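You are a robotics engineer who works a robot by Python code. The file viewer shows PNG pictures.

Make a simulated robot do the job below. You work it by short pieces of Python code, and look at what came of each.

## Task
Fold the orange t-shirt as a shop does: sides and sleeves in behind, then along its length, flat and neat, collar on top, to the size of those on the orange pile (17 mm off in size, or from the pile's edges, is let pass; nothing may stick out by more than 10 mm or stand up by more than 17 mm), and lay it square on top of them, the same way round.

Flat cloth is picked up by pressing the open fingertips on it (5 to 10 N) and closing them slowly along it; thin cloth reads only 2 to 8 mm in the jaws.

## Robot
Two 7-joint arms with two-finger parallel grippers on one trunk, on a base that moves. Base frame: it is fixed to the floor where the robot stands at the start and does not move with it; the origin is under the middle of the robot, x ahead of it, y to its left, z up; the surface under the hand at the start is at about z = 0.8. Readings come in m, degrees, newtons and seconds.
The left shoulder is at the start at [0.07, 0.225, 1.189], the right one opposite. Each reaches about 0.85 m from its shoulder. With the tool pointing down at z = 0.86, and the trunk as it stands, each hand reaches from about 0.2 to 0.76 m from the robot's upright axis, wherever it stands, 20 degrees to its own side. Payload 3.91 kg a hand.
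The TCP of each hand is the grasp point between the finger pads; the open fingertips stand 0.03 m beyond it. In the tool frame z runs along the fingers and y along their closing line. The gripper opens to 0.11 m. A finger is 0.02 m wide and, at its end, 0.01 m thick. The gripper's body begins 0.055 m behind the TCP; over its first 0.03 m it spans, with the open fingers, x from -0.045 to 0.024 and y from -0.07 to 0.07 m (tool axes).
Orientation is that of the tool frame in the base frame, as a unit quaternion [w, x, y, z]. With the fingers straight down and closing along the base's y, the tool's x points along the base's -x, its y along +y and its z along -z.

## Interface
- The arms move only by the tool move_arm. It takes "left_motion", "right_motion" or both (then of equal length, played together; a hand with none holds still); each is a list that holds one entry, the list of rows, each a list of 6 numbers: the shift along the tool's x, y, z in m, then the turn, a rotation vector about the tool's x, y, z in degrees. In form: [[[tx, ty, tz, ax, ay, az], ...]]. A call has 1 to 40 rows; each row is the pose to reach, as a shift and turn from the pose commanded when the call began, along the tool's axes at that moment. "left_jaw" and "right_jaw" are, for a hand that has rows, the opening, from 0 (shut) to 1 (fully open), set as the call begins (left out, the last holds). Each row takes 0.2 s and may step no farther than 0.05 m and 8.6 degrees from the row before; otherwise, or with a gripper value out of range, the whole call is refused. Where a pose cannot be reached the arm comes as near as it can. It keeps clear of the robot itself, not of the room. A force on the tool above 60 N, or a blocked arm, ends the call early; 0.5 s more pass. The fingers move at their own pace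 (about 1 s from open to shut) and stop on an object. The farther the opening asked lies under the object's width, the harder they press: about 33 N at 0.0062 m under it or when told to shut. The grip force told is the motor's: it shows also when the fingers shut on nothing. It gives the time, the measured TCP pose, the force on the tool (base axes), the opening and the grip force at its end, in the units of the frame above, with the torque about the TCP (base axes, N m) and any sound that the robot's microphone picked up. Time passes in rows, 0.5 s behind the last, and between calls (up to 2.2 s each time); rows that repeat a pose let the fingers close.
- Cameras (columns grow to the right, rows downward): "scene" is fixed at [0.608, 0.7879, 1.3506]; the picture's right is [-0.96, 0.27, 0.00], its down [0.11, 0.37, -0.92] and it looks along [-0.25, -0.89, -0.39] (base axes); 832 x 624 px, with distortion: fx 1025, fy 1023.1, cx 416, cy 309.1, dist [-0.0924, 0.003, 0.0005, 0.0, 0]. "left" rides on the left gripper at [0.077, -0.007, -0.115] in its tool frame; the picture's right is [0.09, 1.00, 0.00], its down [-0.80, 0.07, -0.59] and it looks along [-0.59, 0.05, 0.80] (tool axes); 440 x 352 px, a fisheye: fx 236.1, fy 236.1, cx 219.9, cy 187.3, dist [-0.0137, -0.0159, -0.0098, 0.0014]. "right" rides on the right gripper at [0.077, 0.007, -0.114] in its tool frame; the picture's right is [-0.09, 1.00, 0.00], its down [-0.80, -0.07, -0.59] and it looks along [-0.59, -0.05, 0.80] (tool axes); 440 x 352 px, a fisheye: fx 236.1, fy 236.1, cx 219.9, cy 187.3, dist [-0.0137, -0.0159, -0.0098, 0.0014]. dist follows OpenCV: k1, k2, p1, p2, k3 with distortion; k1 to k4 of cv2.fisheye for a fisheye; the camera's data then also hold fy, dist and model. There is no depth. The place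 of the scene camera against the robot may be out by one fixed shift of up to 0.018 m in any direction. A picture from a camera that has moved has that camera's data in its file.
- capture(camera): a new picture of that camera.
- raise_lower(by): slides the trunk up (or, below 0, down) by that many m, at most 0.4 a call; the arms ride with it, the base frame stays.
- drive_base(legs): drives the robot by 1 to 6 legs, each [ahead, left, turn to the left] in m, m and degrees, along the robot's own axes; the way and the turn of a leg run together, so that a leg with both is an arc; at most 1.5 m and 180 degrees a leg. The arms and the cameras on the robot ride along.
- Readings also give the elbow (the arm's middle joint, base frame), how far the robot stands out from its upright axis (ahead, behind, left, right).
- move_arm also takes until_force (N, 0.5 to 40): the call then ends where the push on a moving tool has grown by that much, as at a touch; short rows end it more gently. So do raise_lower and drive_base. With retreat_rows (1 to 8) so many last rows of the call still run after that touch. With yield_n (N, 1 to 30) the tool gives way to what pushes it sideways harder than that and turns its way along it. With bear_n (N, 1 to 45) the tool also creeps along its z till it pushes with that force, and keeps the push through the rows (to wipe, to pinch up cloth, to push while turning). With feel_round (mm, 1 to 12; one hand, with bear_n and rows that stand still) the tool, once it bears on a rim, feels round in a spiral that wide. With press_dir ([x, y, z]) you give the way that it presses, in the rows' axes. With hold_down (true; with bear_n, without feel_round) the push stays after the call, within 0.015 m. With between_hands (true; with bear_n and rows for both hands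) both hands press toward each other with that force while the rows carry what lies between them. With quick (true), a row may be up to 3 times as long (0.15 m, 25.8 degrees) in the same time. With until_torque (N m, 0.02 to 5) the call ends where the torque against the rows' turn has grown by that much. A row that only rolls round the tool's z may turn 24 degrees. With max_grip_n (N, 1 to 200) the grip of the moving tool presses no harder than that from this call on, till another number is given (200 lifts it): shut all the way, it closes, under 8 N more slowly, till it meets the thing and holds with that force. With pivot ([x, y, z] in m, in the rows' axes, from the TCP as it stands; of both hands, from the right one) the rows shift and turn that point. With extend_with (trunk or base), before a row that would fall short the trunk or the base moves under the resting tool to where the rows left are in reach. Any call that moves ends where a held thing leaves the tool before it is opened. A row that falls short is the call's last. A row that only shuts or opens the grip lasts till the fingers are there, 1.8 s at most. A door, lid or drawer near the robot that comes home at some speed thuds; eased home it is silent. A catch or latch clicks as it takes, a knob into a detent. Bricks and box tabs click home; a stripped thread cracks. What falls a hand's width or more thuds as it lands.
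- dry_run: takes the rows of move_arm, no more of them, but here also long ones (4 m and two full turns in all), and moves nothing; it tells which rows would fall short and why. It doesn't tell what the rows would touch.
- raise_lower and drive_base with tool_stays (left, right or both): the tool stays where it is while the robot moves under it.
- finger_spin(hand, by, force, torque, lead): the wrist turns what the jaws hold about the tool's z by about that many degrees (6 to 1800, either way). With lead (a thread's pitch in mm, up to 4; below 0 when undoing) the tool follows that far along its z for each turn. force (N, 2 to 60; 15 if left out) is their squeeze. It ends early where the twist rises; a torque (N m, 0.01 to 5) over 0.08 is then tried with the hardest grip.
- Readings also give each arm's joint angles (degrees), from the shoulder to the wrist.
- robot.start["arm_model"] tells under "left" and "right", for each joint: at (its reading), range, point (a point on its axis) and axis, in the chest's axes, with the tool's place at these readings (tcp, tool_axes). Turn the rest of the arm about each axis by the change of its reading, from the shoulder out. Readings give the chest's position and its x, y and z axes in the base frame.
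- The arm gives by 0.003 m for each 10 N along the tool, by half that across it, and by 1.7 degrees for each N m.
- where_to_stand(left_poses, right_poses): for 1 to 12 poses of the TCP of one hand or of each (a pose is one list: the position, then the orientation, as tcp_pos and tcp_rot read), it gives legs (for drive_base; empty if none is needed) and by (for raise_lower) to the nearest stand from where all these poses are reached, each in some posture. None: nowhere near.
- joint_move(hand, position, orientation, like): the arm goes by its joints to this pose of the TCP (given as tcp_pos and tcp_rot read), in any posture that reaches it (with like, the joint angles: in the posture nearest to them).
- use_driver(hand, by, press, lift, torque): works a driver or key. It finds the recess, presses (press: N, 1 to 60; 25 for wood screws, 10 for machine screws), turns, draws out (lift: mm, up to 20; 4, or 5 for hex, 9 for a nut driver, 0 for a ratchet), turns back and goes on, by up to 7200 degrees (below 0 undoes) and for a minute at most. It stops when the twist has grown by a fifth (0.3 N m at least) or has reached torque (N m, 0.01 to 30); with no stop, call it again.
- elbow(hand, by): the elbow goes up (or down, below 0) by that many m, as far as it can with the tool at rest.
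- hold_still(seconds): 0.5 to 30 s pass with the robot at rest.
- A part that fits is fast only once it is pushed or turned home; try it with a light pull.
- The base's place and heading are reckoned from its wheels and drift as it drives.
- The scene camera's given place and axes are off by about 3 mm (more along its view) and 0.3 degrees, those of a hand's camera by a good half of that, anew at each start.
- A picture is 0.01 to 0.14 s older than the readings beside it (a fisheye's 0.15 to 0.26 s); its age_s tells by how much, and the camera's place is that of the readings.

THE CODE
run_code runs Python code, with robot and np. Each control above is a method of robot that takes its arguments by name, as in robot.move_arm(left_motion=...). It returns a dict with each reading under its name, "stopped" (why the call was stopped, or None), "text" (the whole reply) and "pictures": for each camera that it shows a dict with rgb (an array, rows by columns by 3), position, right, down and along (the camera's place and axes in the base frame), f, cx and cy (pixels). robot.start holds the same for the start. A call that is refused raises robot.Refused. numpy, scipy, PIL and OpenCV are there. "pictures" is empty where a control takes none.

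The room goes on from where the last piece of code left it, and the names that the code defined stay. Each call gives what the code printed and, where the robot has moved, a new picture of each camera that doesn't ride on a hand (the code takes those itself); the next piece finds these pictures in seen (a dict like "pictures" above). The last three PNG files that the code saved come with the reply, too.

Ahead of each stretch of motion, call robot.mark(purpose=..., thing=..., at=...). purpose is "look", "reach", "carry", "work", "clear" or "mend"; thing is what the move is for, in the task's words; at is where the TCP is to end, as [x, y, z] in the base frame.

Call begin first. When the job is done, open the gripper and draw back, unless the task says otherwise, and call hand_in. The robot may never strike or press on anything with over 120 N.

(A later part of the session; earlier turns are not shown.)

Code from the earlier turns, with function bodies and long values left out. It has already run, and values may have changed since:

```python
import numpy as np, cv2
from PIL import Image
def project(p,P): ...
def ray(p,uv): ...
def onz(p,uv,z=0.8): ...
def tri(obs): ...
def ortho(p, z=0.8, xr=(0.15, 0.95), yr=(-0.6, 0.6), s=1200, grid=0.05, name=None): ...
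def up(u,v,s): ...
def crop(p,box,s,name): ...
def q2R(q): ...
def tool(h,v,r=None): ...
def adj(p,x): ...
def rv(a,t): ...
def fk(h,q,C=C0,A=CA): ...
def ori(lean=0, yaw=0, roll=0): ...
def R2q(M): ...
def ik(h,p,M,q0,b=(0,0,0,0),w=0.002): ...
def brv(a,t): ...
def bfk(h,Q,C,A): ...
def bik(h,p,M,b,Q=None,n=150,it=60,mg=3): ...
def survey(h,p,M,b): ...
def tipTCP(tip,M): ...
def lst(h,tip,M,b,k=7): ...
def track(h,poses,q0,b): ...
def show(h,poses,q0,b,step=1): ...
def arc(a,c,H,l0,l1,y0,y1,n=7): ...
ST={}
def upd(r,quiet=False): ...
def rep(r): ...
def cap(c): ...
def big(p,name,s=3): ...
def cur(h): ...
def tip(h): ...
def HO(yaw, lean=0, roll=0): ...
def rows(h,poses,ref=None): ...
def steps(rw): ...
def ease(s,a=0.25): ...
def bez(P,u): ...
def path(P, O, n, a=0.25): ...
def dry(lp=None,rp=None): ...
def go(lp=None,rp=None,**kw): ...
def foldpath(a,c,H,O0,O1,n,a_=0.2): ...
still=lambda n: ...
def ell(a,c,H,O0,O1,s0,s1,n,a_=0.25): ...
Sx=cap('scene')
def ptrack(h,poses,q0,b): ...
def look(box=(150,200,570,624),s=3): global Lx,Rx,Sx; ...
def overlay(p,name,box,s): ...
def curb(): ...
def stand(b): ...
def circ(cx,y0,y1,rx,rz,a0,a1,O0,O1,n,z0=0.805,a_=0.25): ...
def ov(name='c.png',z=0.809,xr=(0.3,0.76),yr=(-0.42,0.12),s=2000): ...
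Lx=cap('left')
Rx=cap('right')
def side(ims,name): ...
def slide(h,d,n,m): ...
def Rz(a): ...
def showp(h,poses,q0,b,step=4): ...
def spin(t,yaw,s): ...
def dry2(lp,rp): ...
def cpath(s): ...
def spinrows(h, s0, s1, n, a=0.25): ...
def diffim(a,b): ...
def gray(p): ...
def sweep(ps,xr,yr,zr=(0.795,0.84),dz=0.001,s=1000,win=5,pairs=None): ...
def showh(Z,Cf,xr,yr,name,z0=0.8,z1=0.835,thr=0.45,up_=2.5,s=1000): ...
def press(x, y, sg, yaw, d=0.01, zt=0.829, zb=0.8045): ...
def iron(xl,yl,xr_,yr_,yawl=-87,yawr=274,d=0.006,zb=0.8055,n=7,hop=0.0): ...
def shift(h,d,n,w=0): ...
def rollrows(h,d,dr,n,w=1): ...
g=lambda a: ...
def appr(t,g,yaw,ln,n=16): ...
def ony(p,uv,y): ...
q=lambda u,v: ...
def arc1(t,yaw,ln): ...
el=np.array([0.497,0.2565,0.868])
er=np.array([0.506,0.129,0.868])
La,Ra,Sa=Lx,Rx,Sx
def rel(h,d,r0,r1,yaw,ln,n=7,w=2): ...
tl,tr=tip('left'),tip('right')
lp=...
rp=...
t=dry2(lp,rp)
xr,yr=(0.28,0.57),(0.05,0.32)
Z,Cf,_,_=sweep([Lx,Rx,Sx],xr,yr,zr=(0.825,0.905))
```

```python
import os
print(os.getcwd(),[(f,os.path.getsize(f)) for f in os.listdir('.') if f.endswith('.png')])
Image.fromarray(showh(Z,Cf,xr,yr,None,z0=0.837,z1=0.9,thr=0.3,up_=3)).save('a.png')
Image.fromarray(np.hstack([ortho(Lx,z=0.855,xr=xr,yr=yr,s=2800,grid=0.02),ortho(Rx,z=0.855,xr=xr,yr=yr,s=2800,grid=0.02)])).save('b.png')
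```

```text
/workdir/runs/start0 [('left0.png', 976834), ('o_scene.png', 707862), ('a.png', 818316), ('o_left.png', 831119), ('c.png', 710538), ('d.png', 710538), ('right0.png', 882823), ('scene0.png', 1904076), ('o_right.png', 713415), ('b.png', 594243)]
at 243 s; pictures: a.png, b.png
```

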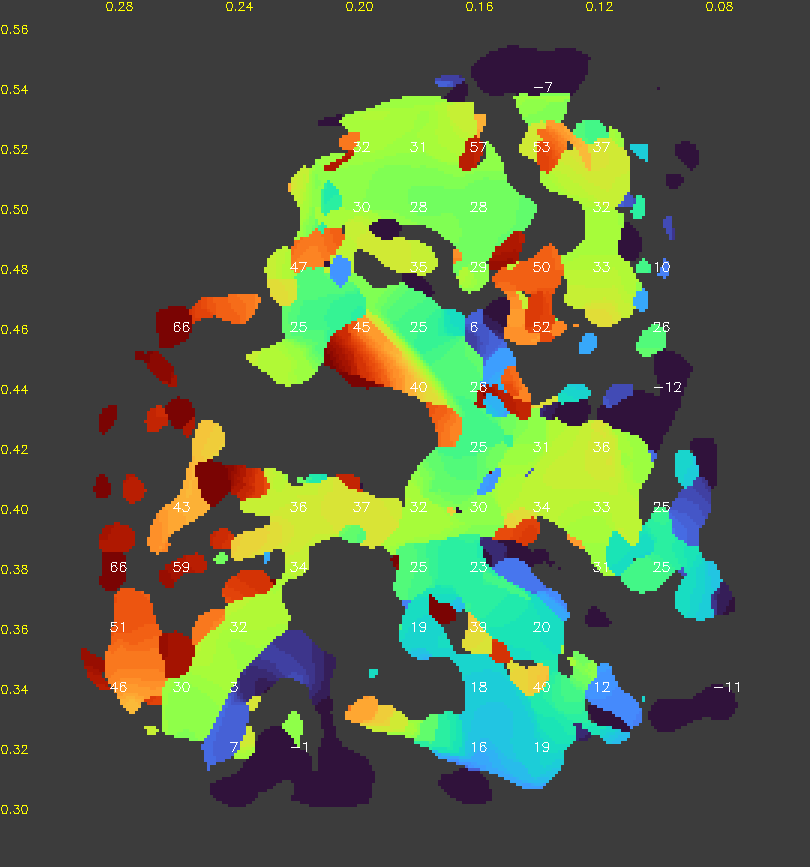

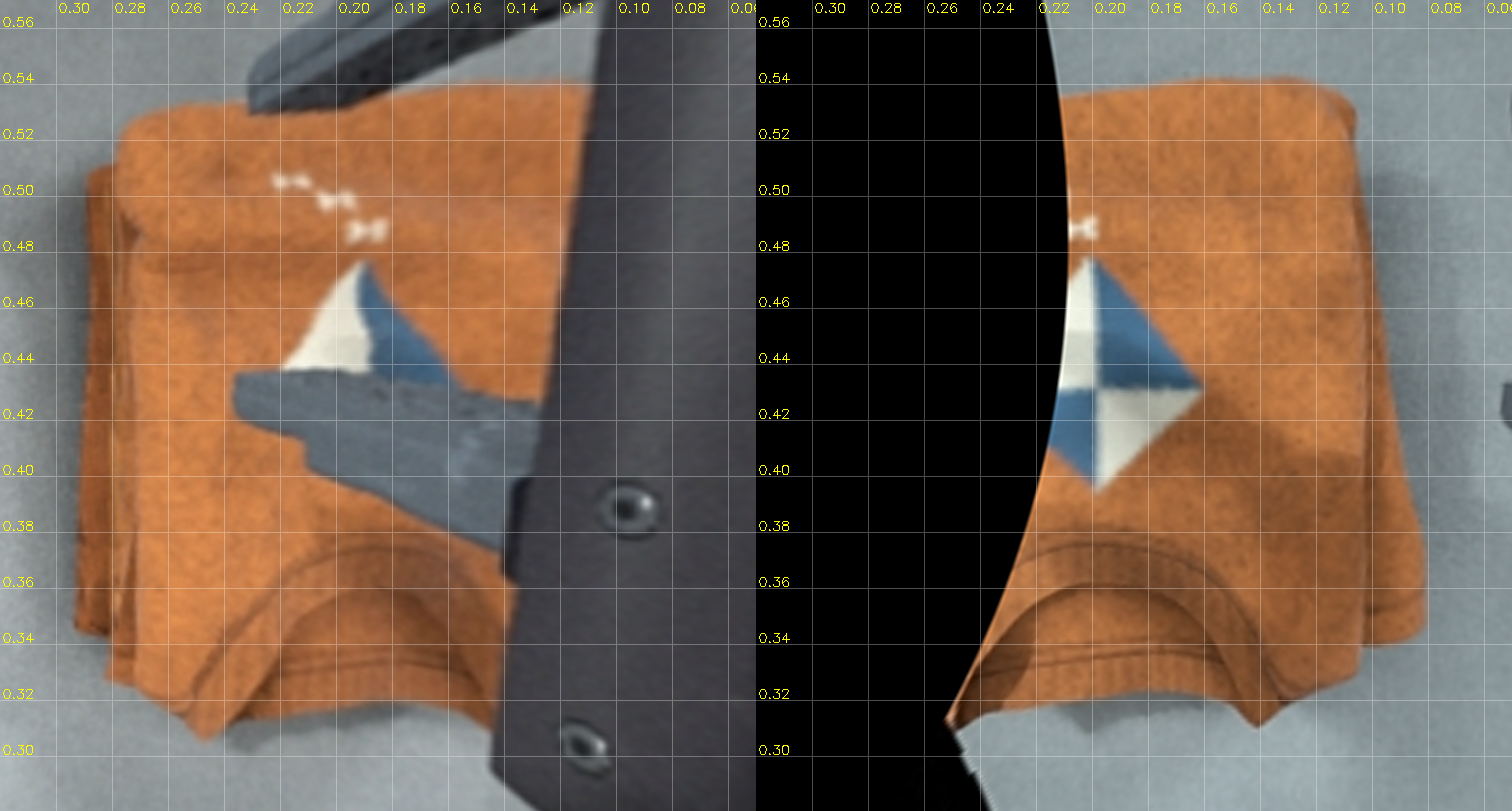

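```python
robot.mark(purpose='work',thing='orange t-shirt (tuck in the lower half at the sides)',at=[0.385,0.092,0.867])
tl,tr=tip('left'),tip('right')
sl=np.array([0.376,0.300,0.8388]);sr=np.array([0.385,0.058,0.8388])
lp=path([tl,(0.41,0.295,0.945),sl+[0,0.008,0.05],sl+[0,0.006,0.0],sl+[0,-0.008,0]],[(-87,0,12),(-88,12,3),(-88,20,0),(-88,20,0)],11)
rp=path([tr,(0.42,0.06,0.94),sr+[0,-0.008,0.05],sr+[0,-0.006,0.0],sr+[0,0.006,0]],[(273,0,12),(273,-12,5),(273,-20,0),(273,-20,0)],11)
lp2=path([lp[-1][0],(0.376,0.2815,0.8388),(0.376,0.2815,0.8388),(0.376,0.2815,0.8388)],[(-88,20,0)]*2,9)
rp2=path([rp[-1][0],(0.383,0.102,0.8388)],[(273,-20,0)]*2,9)
t=dry2(lp+lp2,rp+rp2);print(t)
showp('left',lp+lp2,np.array(ST['left_joint angles']),curb(),5);showp('right',rp+rp2,np.array(ST['right_joint angles']),curb(),5)
if t.startswith('every'):
    go(lp,rp)
    look(box=(330,430,630,624),s=4)
```

```text
every row is in reach
   l [0.45, 0.274, 0.954] [95, 18, -112, 99, -66, -10, 84] [0.34, 0.54, 1.35] 0.0
   l [0.385, 0.302, 0.882] [84, 36, -116, 107, -46, -9, 68] [0.3, 0.62, 1.3] 0.0
   l [0.376, 0.292, 0.839] [78, 35, -118, 101, -38, -7, 62] [0.3, 0.62, 1.27] 0.0
   l [0.376, 0.282, 0.839] [78, 34, -118, 101, -38, -7, 63] [0.3, 0.61, 1.27] 0.0
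   l [0.376, 0.282, 0.839] [78, 34, -118, 101, -38, -7, 63] [0.3, 0.61, 1.27] 0.0
   r [0.456, 0.084, 0.953] [5, 6, -19, 111, 23, -104, 84] [0.1, -0.02, 1.03] 0.0
   r [0.394, 0.055, 0.881] [-5, -10, 3, 109, 24, -104, 59] [0.04, 0.06, 1.03] 0.0
   r [0.385, 0.064, 0.839] [-4, -15, 9, 102, 24, -101, 52] [0.05, 0.09, 1.04] 0.0
   r [0.384, 0.086, 0.839] [-5, -16, 6, 102, 24, -100, 55] [0.04, 0.09, 1.04] 0.0
   r [0.383, 0.102, 0.839] [-6, -16, 3, 102, 25, -99, 56] [0.04, 0.09, 1.04] 0.0
t 246.4 stopped None base [-0.0213, 0.2411, -0.1] chest [0.0013, 0.2406, 1.3315] out [0.47, 0.26, 0.47, 0.31]
  l tip [0.3768, 0.292, 0.8389] z [0.02, -0.34, -0.94] x [-0.04, 0.94, -0.34] F [0.2, -0.9, -0.5] gap 0.0493 grip 0.1 q [78.8, 36.4, -119.1, 105.5, -37.9, -10.7, 63.8] el [0.293, 0.629, 1.271]
  r tip [0.386, 0.0642, 0.8392] z [-0.01, 0.34, -0.94] x [-0.05, 0.94, 0.34] F [1.0, -1.0, -1.4] gap 0.0499 grip 0.0 q [-5.4, -10.1, 1.9, 104.0, 48.9, -103.2, 35.9] el [0.039, 0.067, 1.034]
  extra {"left joints allow a turn about the tool's z of": [250.0, -120.0], "right joints allow a turn about the tool's z of": [150.0, 0.0], 'stops so far': 2}
at 246 s; pictures: scene, a.png, b.png
```

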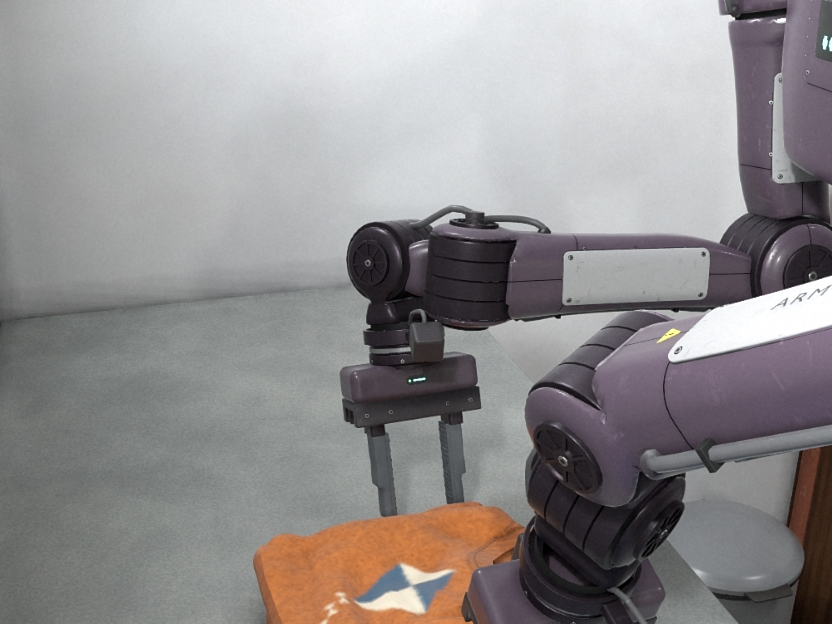

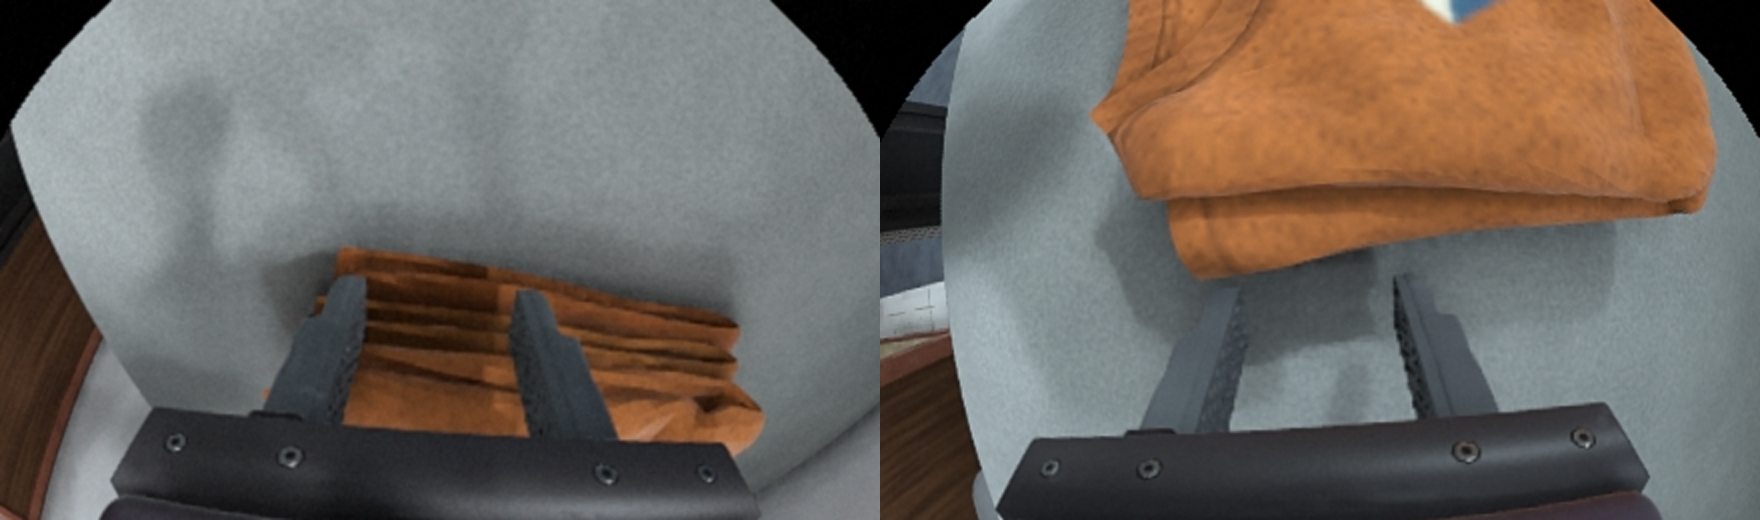

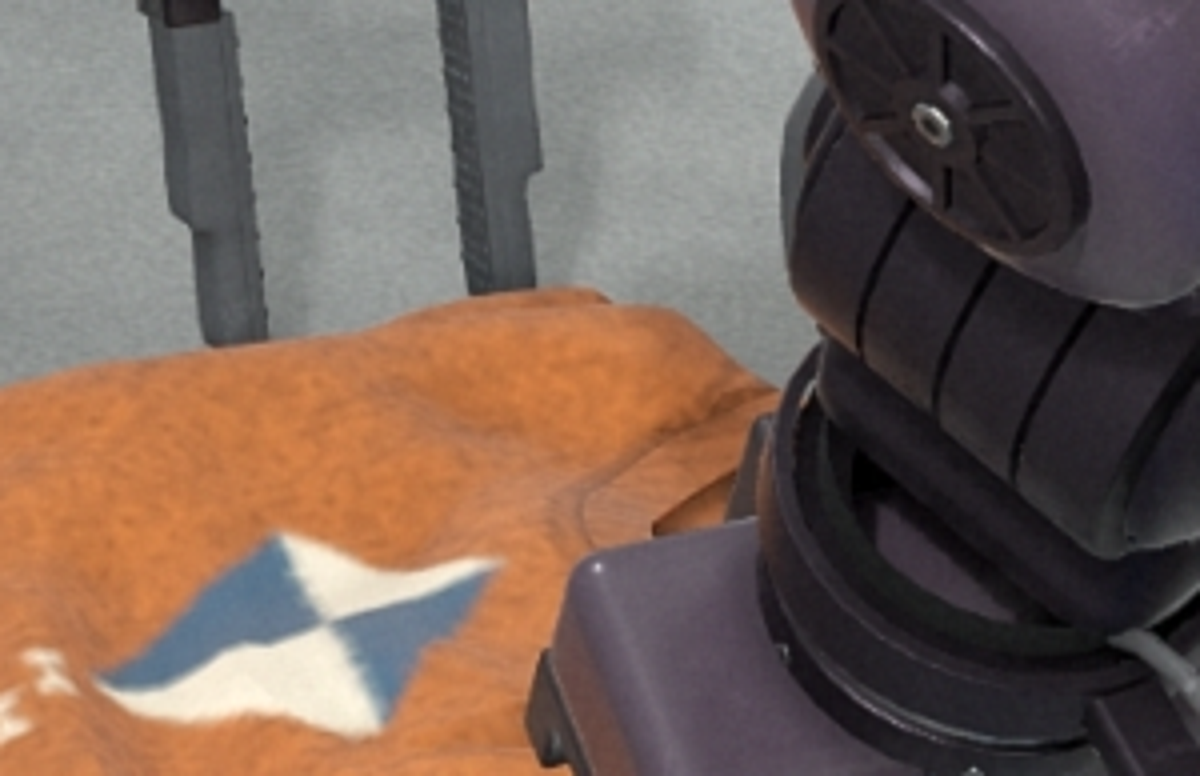

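```python
Rb=Rx
tl,tr=tip('left'),tip('right')
lp2=path([tl,(0.376,0.2815,0.8388),(0.376,0.2815,0.8388),(0.376,0.2815,0.8388)],[(-88,20,0)]*2,9)
rp2=path([tr,(0.383,0.102,0.8392)],[(273,-20,0)]*2,9)
go(lp2,rp2)
look(box=(330,430,630,624),s=4)
```

```text
t 248.3 stopped None base [-0.0213, 0.2411, -0.1] chest [0.0013, 0.2406, 1.3315] out [0.47, 0.26, 0.46, 0.29]
  l tip [0.3759, 0.2813, 0.8385] z [0.01, -0.34, -0.94] x [-0.03, 0.94, -0.34] F [-0.6, 0.2, 0.3] gap 0.0493 grip 0.1 q [78.4, 34.6, -118.6, 104.6, -38.3, -10.6, 64.2] el [0.298, 0.621, 1.269]
  r tip [0.3824, 0.1014, 0.8386] z [-0.02, 0.34, -0.94] x [-0.05, 0.94, 0.34] F [1.8, -2.9, -0.4] gap 0.0499 grip 0.1 q [-5.8, -9.4, -5.5, 103.3, 54.9, -102.2, 36.7] el [0.037, 0.066, 1.034]
  extra {"left joints allow a turn about the tool's z of": [250.0, -120.0], "right joints allow a turn about the tool's z of": [150.0, 0.0], 'stops so far': 2}
at 248 s; pictures: scene, a.png, b.png
```

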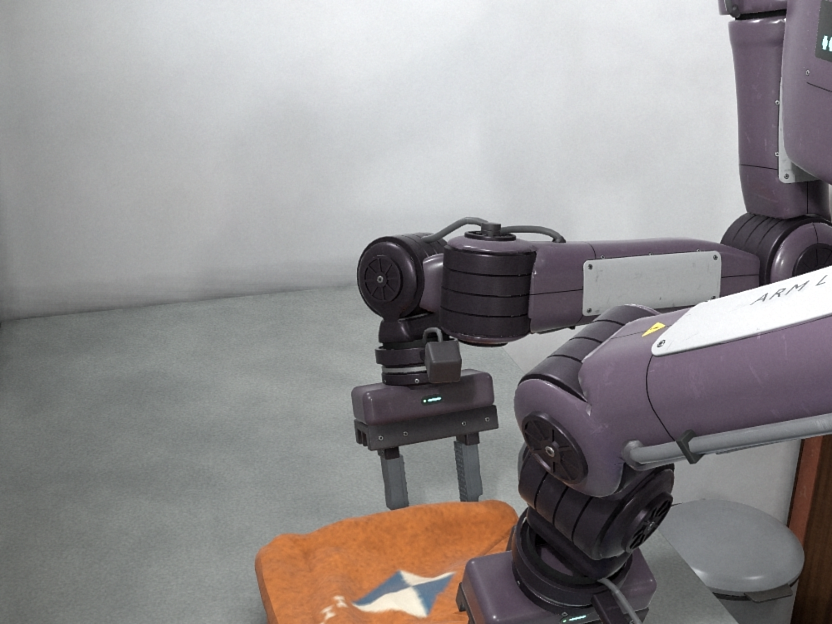

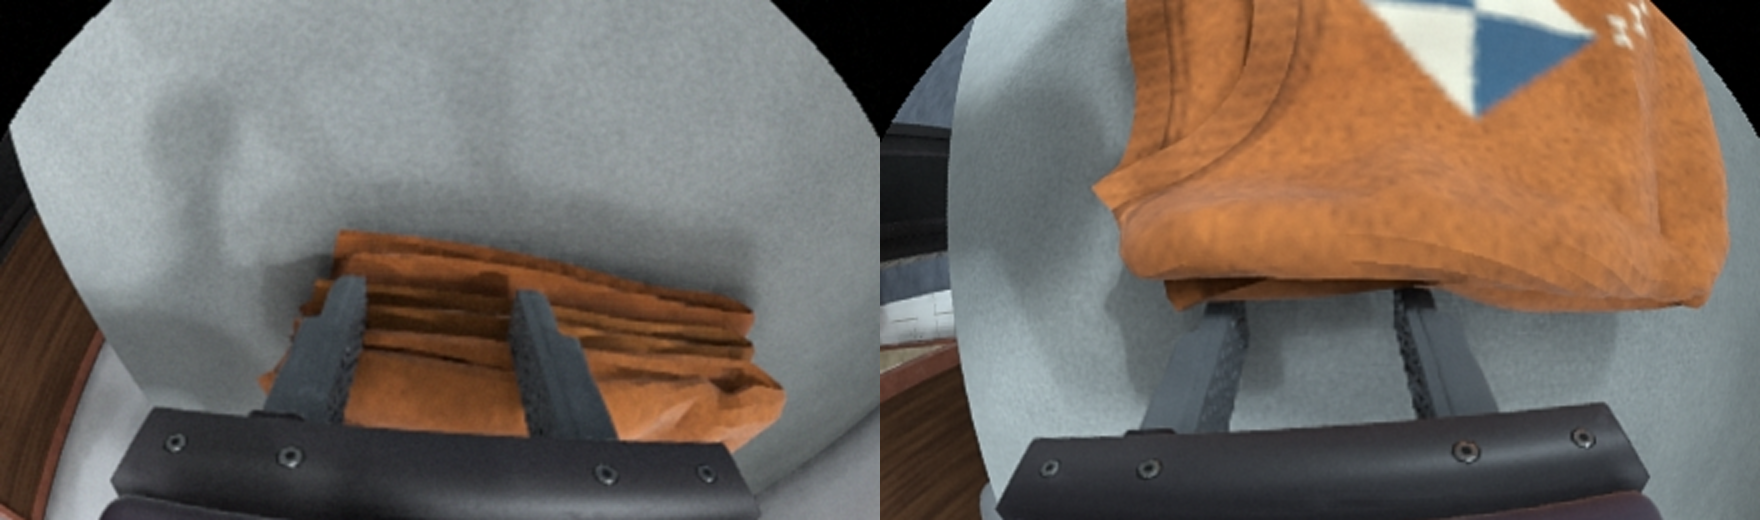

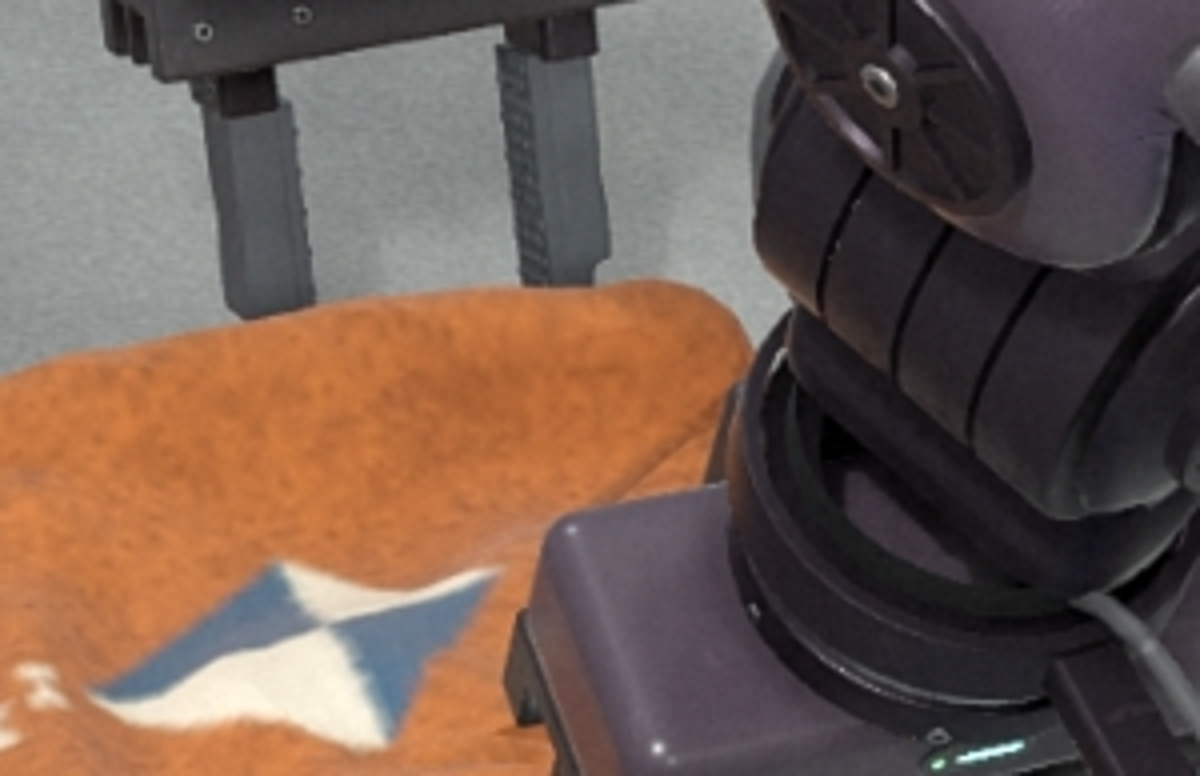

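```python
tl,tr=tip('left'),tip('right')
lp=path([tl,(0.376,0.296,0.842)],[(-88,20,0)]*2,6)
rp=path([tr,(0.385,0.064,0.8392)],[(273,-20,0)]*2,6)
go(lp,rp)
look(box=(230,430,630,624),s=3)
xr,yr=(0.29,0.56),(0.05,0.2)
Image.fromarray(np.hstack([ortho(Rb,z=0.855,xr=xr,yr=yr,s=3000,grid=0.02),ortho(Rx,z=0.855,xr=xr,yr=yr,s=3000,grid=0.02),ortho(Sx,z=0.855,xr=xr,yr=yr,s=3000,grid=0.02)])).save('c.png')
```

```text
t 250.0 stopped None base [-0.0213, 0.2411, -0.1] chest [0.0015, 0.2406, 1.3312] out [0.47, 0.26, 0.47, 0.31]
  l tip [0.3761, 0.2958, 0.8422] z [0.01, -0.34, -0.94] x [-0.03, 0.94, -0.34] F [-0.9, -4.3, 0.9] gap 0.0493 grip 0.1 q [79.2, 37.4, -118.9, 106.1, -38.4, -10.1, 62.8] el [0.291, 0.633, 1.273]
  r tip [0.3858, 0.0643, 0.8392] z [-0.02, 0.34, -0.94] x [-0.05, 0.94, 0.34] F [1.2, 0.4, -1.1] gap 0.0499 grip 0.1 q [-4.4, -7.6, -0.6, 102.8, 55.9, -104.9, 31.8] el [0.044, 0.055, 1.032]
  extra {"left joints allow a turn about the tool's z of": [250.0, -120.0], "right joints allow a turn about the tool's z of": [150.0, -10.0], 'stops so far': 2}
at 250 s; pictures: scene, a.png, b.png, c.png
```

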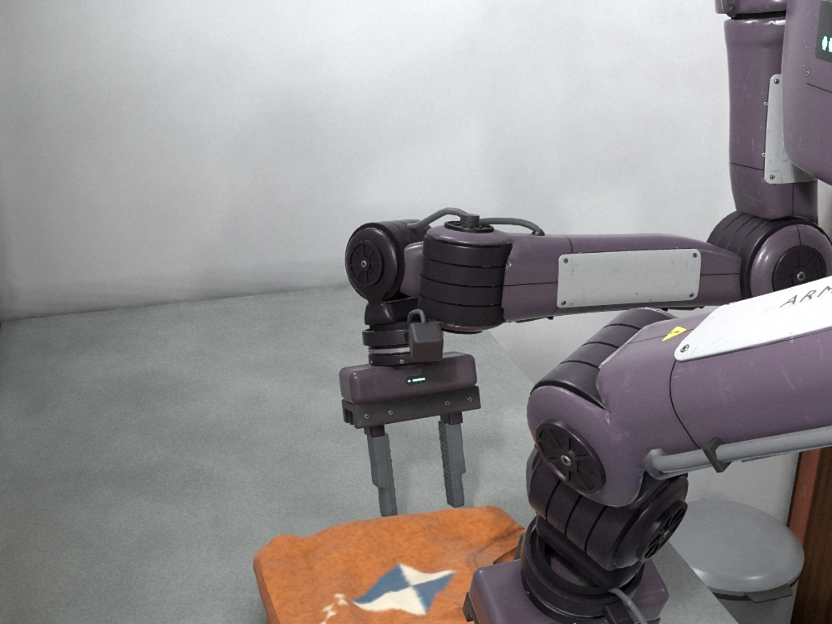

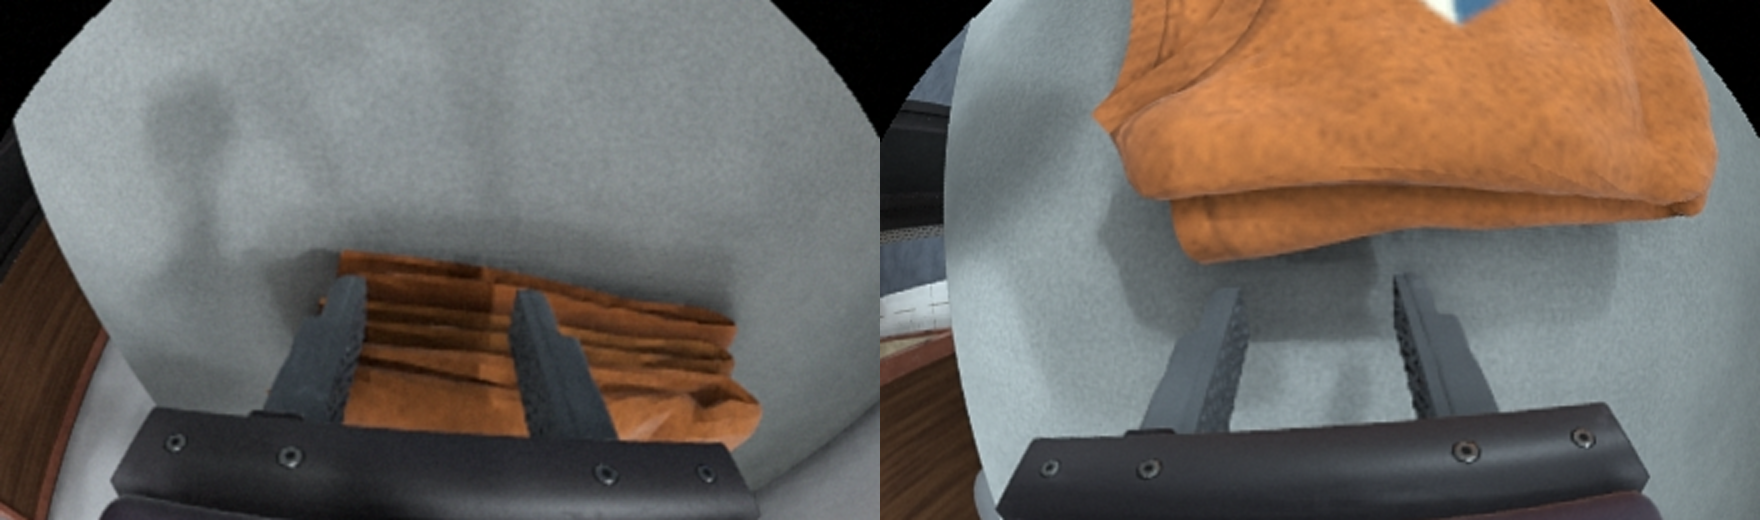

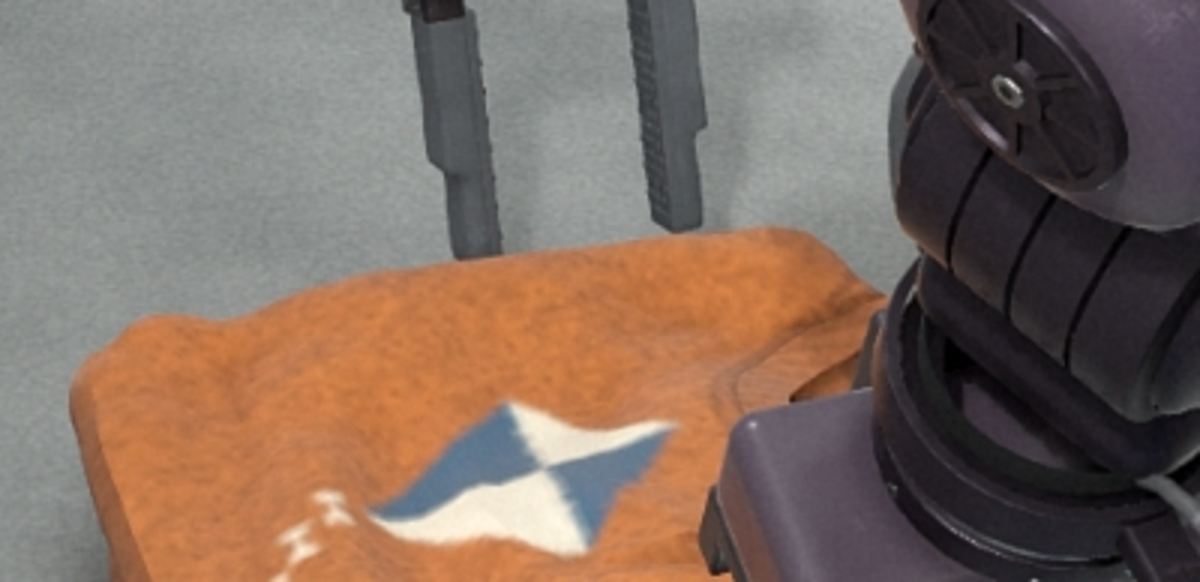

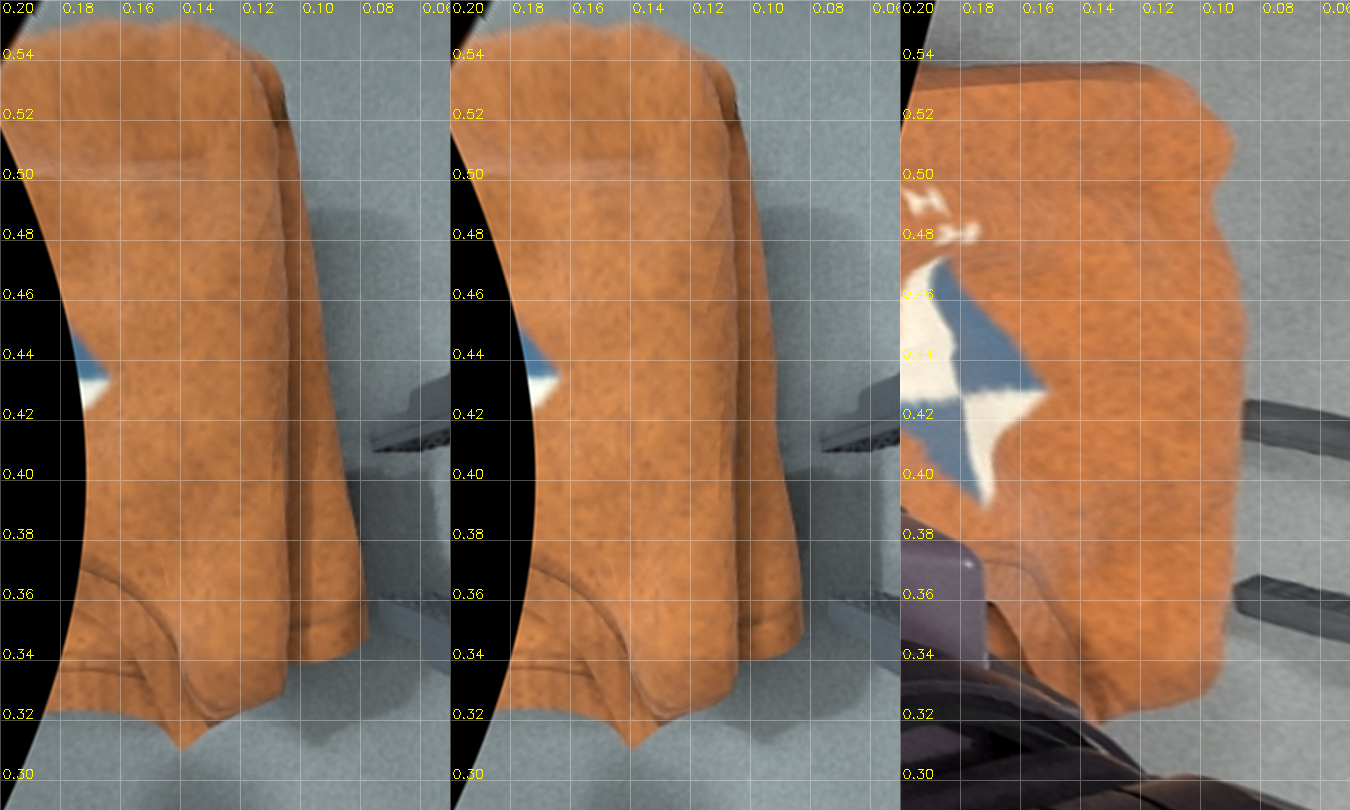

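```python
qR=np.array(ST['right_joint angles']);qL=np.array(ST['left_joint angles']);print(curb())
for b in [(-0.021,0.241,0,0.141),(-0.13,0.241,0,0.141),(-0.17,0.27,0,0.141)]:
    print('==',b)
    dx=b[0]+0.021
    P=[((0.39+dx,0.06,0.90),HO(273,-8,15)),((0.27,0.12,0.90),HO(273,0,45)),((0.28,0.15,0.865),HO(273,0,62)),((0.365,0.15,0.868),HO(273,0,62)),((0.365,0.19,0.862),HO(273,0,62))]
    showp('right',P,qR,b,1)
    dy=0.241-b[1]
    P2=[(np.array(p)+[-dx,dy,0],M) for p,M in P]
    print(dry2([((0.39,0.33,0.93),HO(-88,5,8))]*5,P2)[:400])
```

```text
(-0.0213, 0.2411, -0.1, np.float64(0.14159999999999995))
== (-0.021, 0.241, 0, 0.141)
   r [0.39, 0.06, 0.9] [-10, 1, -15, 118, 60, -93, 43] [0.02, 0.01, 1.03] 0.0
   r [0.27, 0.12, 0.9] [-61, 0, -27, 133, 26, -22, 69] [-0.21, 0.02, 1.17] 0.0
   r [0.28, 0.15, 0.865] [-57, 1, -27, 115, 21, 5, 78] [-0.19, 0.01, 1.15] 0.0
   r [0.365, 0.15, 0.868] [-43, -2, -23, 112, 19, -5, 77] [-0.14, 0.03, 1.1] 0.0
   r [0.365, 0.19, 0.862] [-42, -6, -28, 108, 23, -3, 73] [-0.13, 0.06, 1.1] 0.0
   r [0.365, 0.19, 0.862] [-42, -6, -28, 108, 23, -3, 73] [-0.13, 0.06, 1.1] 0.0
right hand would fall short: row 2 (row 2: the arm would meet the robot's body; short by 0.123 m and 26.0 degrees; another posture of the arm reaches the last pose; with extend_with the robot looks for a place from which the rows are in reach)
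== (-0.13, 0.241, 0, 0.141)
   r [0.281, 0.06, 0.9] [-10, 1, -15, 118, 60, -93, 43] [-0.09, 0.01, 1.03] 0.0
   r [0.27, 0.12, 0.9] [-43, -19, -16, 125, 18, -36, 57] [-0.24, 0.12, 1.11] 0.0
   r [0.28, 0.15, 0.865] [-43, -16, -13, 110, 6, -6, 68] [-0.24, 0.1, 1.11] 0.0
   r [0.365, 0.15, 0.868] [-28, -19, -9, 102, 7, -13, 67] [-0.17, 0.11, 1.07] 0.0
   r [0.365, 0.19, 0.862] [-26, -19, -15, 98, 13, -10, 66] [-0.17, 0.12, 1.07] 0.0
   r [0.365, 0.19, 0.862] [-26, -19, -15, 98, 13, -10, 66] [-0.17, 0.12, 1.07] 0.0
right hand would fall short: row 2 (row 2: the arm would meet the robot's body; short by 0.056 m and 25.0 degrees; another posture of the arm reaches the last pose; with extend_with the robot looks for a place from which the rows are in reach)
== (-0.17, 0.27, 0, 0.141)
   r [0.241, 0.06, 0.9] [-10, 0, -9, 118, 59, -94, 37] [-0.13, 0.05, 1.03] 0.0
   r [0.27, 0.12, 0.9] [-34, -19, -8, 122, 13, -42, 60] [-0.24, 0.14, 1.09] 0.0
   r [0.28, 0.15, 0.865] [-37, -19, -5, 109, 0, -11, 68] [-0.25, 0.14, 1.09] 0.0
   r [0.365, 0.15, 0.868] [-20, -19, -2, 99, 2, -17, 68] [-0.18, 0.14, 1.06] 0.0
   r [0.365, 0.19, 0.862] [-19, -19, -8, 95, 9, -14, 67] [-0.17, 0.15, 1.06] 0.0
   r [0.365, 0.19, 0.862] [-19, -19, -8, 95, 9, -14, 67] [-0.17, 0.15, 1.06] 0.0
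right hand would fall short: row 2, 3, 4, 5 (row 2: the arm would meet the robot's body; short by 0.056 m and 26.0 degrees; another posture of the arm reaches the last pose; with extend_with the robot looks for a place from which the rows are in reach)
at 250 s; pictures: scene
```

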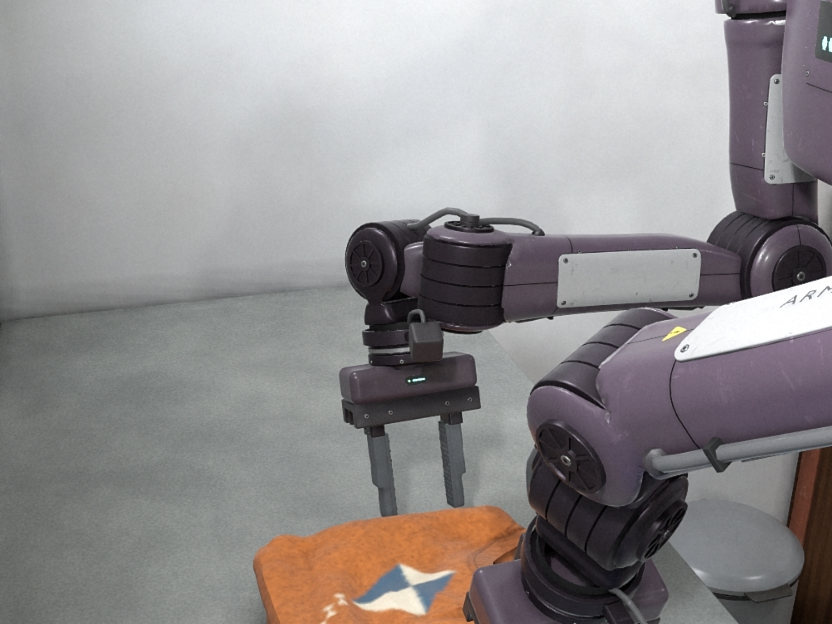

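```python
tl,tr=tip('left'),tip('right')
for ro in (60,55):
  for P,O in [([tr,(0.385,0.045,0.89),(0.30,0.05,0.90),(0.275,0.11,0.875),(0.278,0.148,0.866)],[(273,-20,0),(273,8,0),(273,10,30),(273,0,ro),(273,0,ro)]),
              ([tr,(0.39,0.05,0.88),(0.36,0.05,0.89),(0.28,0.08,0.88),(0.278,0.148,0.866)],[(273,-20,0),(273,5,15),(273,5,50),(273,0,ro),(273,0,ro)])]:
    rp=path(P,O,18,a=0.2)
    lp=path([tl,tl+[0,0.02,0.05],(0.40,0.335,0.94)],[(-88,20,0),(-88,8,5)],18)
    ex=[((0.36,0.15,0.868),HO(273,0,ro)),((0.36,0.19,0.862),HO(273,0,ro)),((0.28,0.19,0.87),HO(273,0,ro))]
    print(ro,steps(rows('right',rp)),dry2(lp+lp[-1:]*3,rp+ex)[:300])
showp('right',rp+ex,qR,curb(),3)
```

```text
60 (np.float64(0.016), np.float64(6.2)) every row is in reach
60 (np.float64(0.017), np.float64(7.1)) right hand would fall short: row 5 (row 5: the arm would meet the robot's body; short by 0.004 m and 3.0 degrees; another posture of the arm reaches the last pose; with extend_with the robot looks for a place from which the rows are in reach)
55 (np.float64(0.016), np.float64(5.7)) every row is in reach
55 (np.float64(0.017), np.float64(7.0)) every row is in reach
   r [0.386, 0.064, 0.841] [-2, -7, -1, 99, 55, -103, 33] [0.06, 0.05, 1.03] 0.0
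   r [0.383, 0.058, 0.86] [-10, -4, -10, 111, 59, -89, 37] [0.02, 0.04, 1.03] 0.0
   r [0.365, 0.058, 0.876] [-33, -19, -7, 125, 28, -59, 47] [-0.09, 0.12, 1.09] 0.0
   r [0.332, 0.07, 0.881] [-52, -19, -6, 129, 4, -32, 64] [-0.16, 0.11, 1.14] 0.0
   r [0.298, 0.098, 0.877] [-62, -17, -9, 126, 0, -12, 67] [-0.19, 0.1, 1.18] 0.0
   r [0.279, 0.138, 0.868] [-62, -9, -18, 121, 9, -4, 69] [-0.2, 0.07, 1.18] 0.0
   r [0.36, 0.15, 0.868] [-48, -15, -17, 116, 11, -14, 66] [-0.15, 0.1, 1.13] 0.0
   r [0.28, 0.19, 0.87] [-61, -14, -26, 117, 14, -1, 63] [-0.2, 0.09, 1.18] 0.0
at 250 s; pictures: scene
```

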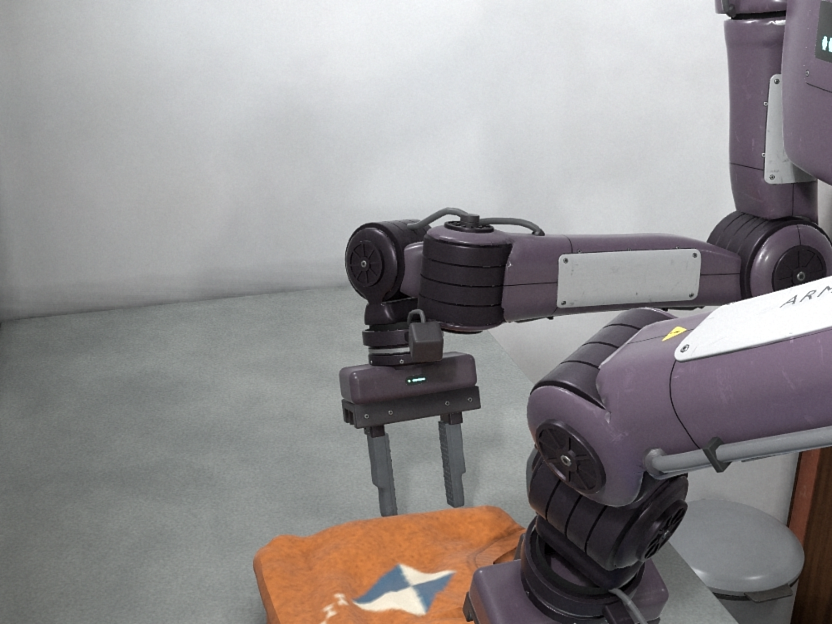

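```python
robot.mark(purpose='reach',thing='orange t-shirt (side flap of the lower half, from the collar end)',at=[0.252,0.147,0.881])
rp=path([tr,(0.385,0.045,0.89),(0.30,0.05,0.90),(0.275,0.11,0.875),(0.278,0.148,0.866)],[(273,-20,0),(273,8,0),(273,10,30),(273,0,60),(273,0,60)],18,a=0.2)
lp=path([tl,tl+[0,0.02,0.05],(0.40,0.335,0.94)],[(-88,20,0),(-88,8,5)],18)
go(lp,rp,right_jaw=0.4)
look(box=(430,450,730,624),s=4)
g=lambda a:np.clip((a/255.)**0.7*270,0,255).astype(np.uint8)
Image.fromarray(cv2.resize(g(Rx['rgb'][:240,130:400]),None,fx=5,fy=5,interpolation=cv2.INTER_CUBIC)).save('c.png')
print(np.round(Rx['position'],3))
```

```text
t 253.9 stopped None base [-0.0213, 0.2411, -0.1] chest [-0.0005, 0.2405, 1.3315] out [0.47, 0.26, 0.47, 0.34]
  l tip [0.3998, 0.3347, 0.9402] z [0.09, -0.13, -0.99] x [-0.04, 0.99, -0.14] F [1.1, -0.8, -0.7] gap 0.0493 grip 0.0 q [95.3, 37.5, -115.6, 116.5, -58.9, -10.5, 78.5] el [0.297, 0.633, 1.344]
  r tip [0.2772, 0.1482, 0.8668] z [0.86, 0.05, -0.5] x [-0.05, 1.0, 0.0] F [1.7, -2.3, -0.8] gap 0.0438 grip 0.0 q [-55.7, 10.1, -33.0, 117.6, 30.8, 3.3, 82.9] el [-0.19, -0.026, 1.148]
  extra {"left joints allow a turn about the tool's z of": [260.0, -100.0], "right joints allow a turn about the tool's z of": [100.0, -270.0], 'stops so far': 2}
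[0.152 0.219 0.945]
at 254 s; pictures: scene, a.png, b.png, c.png
```

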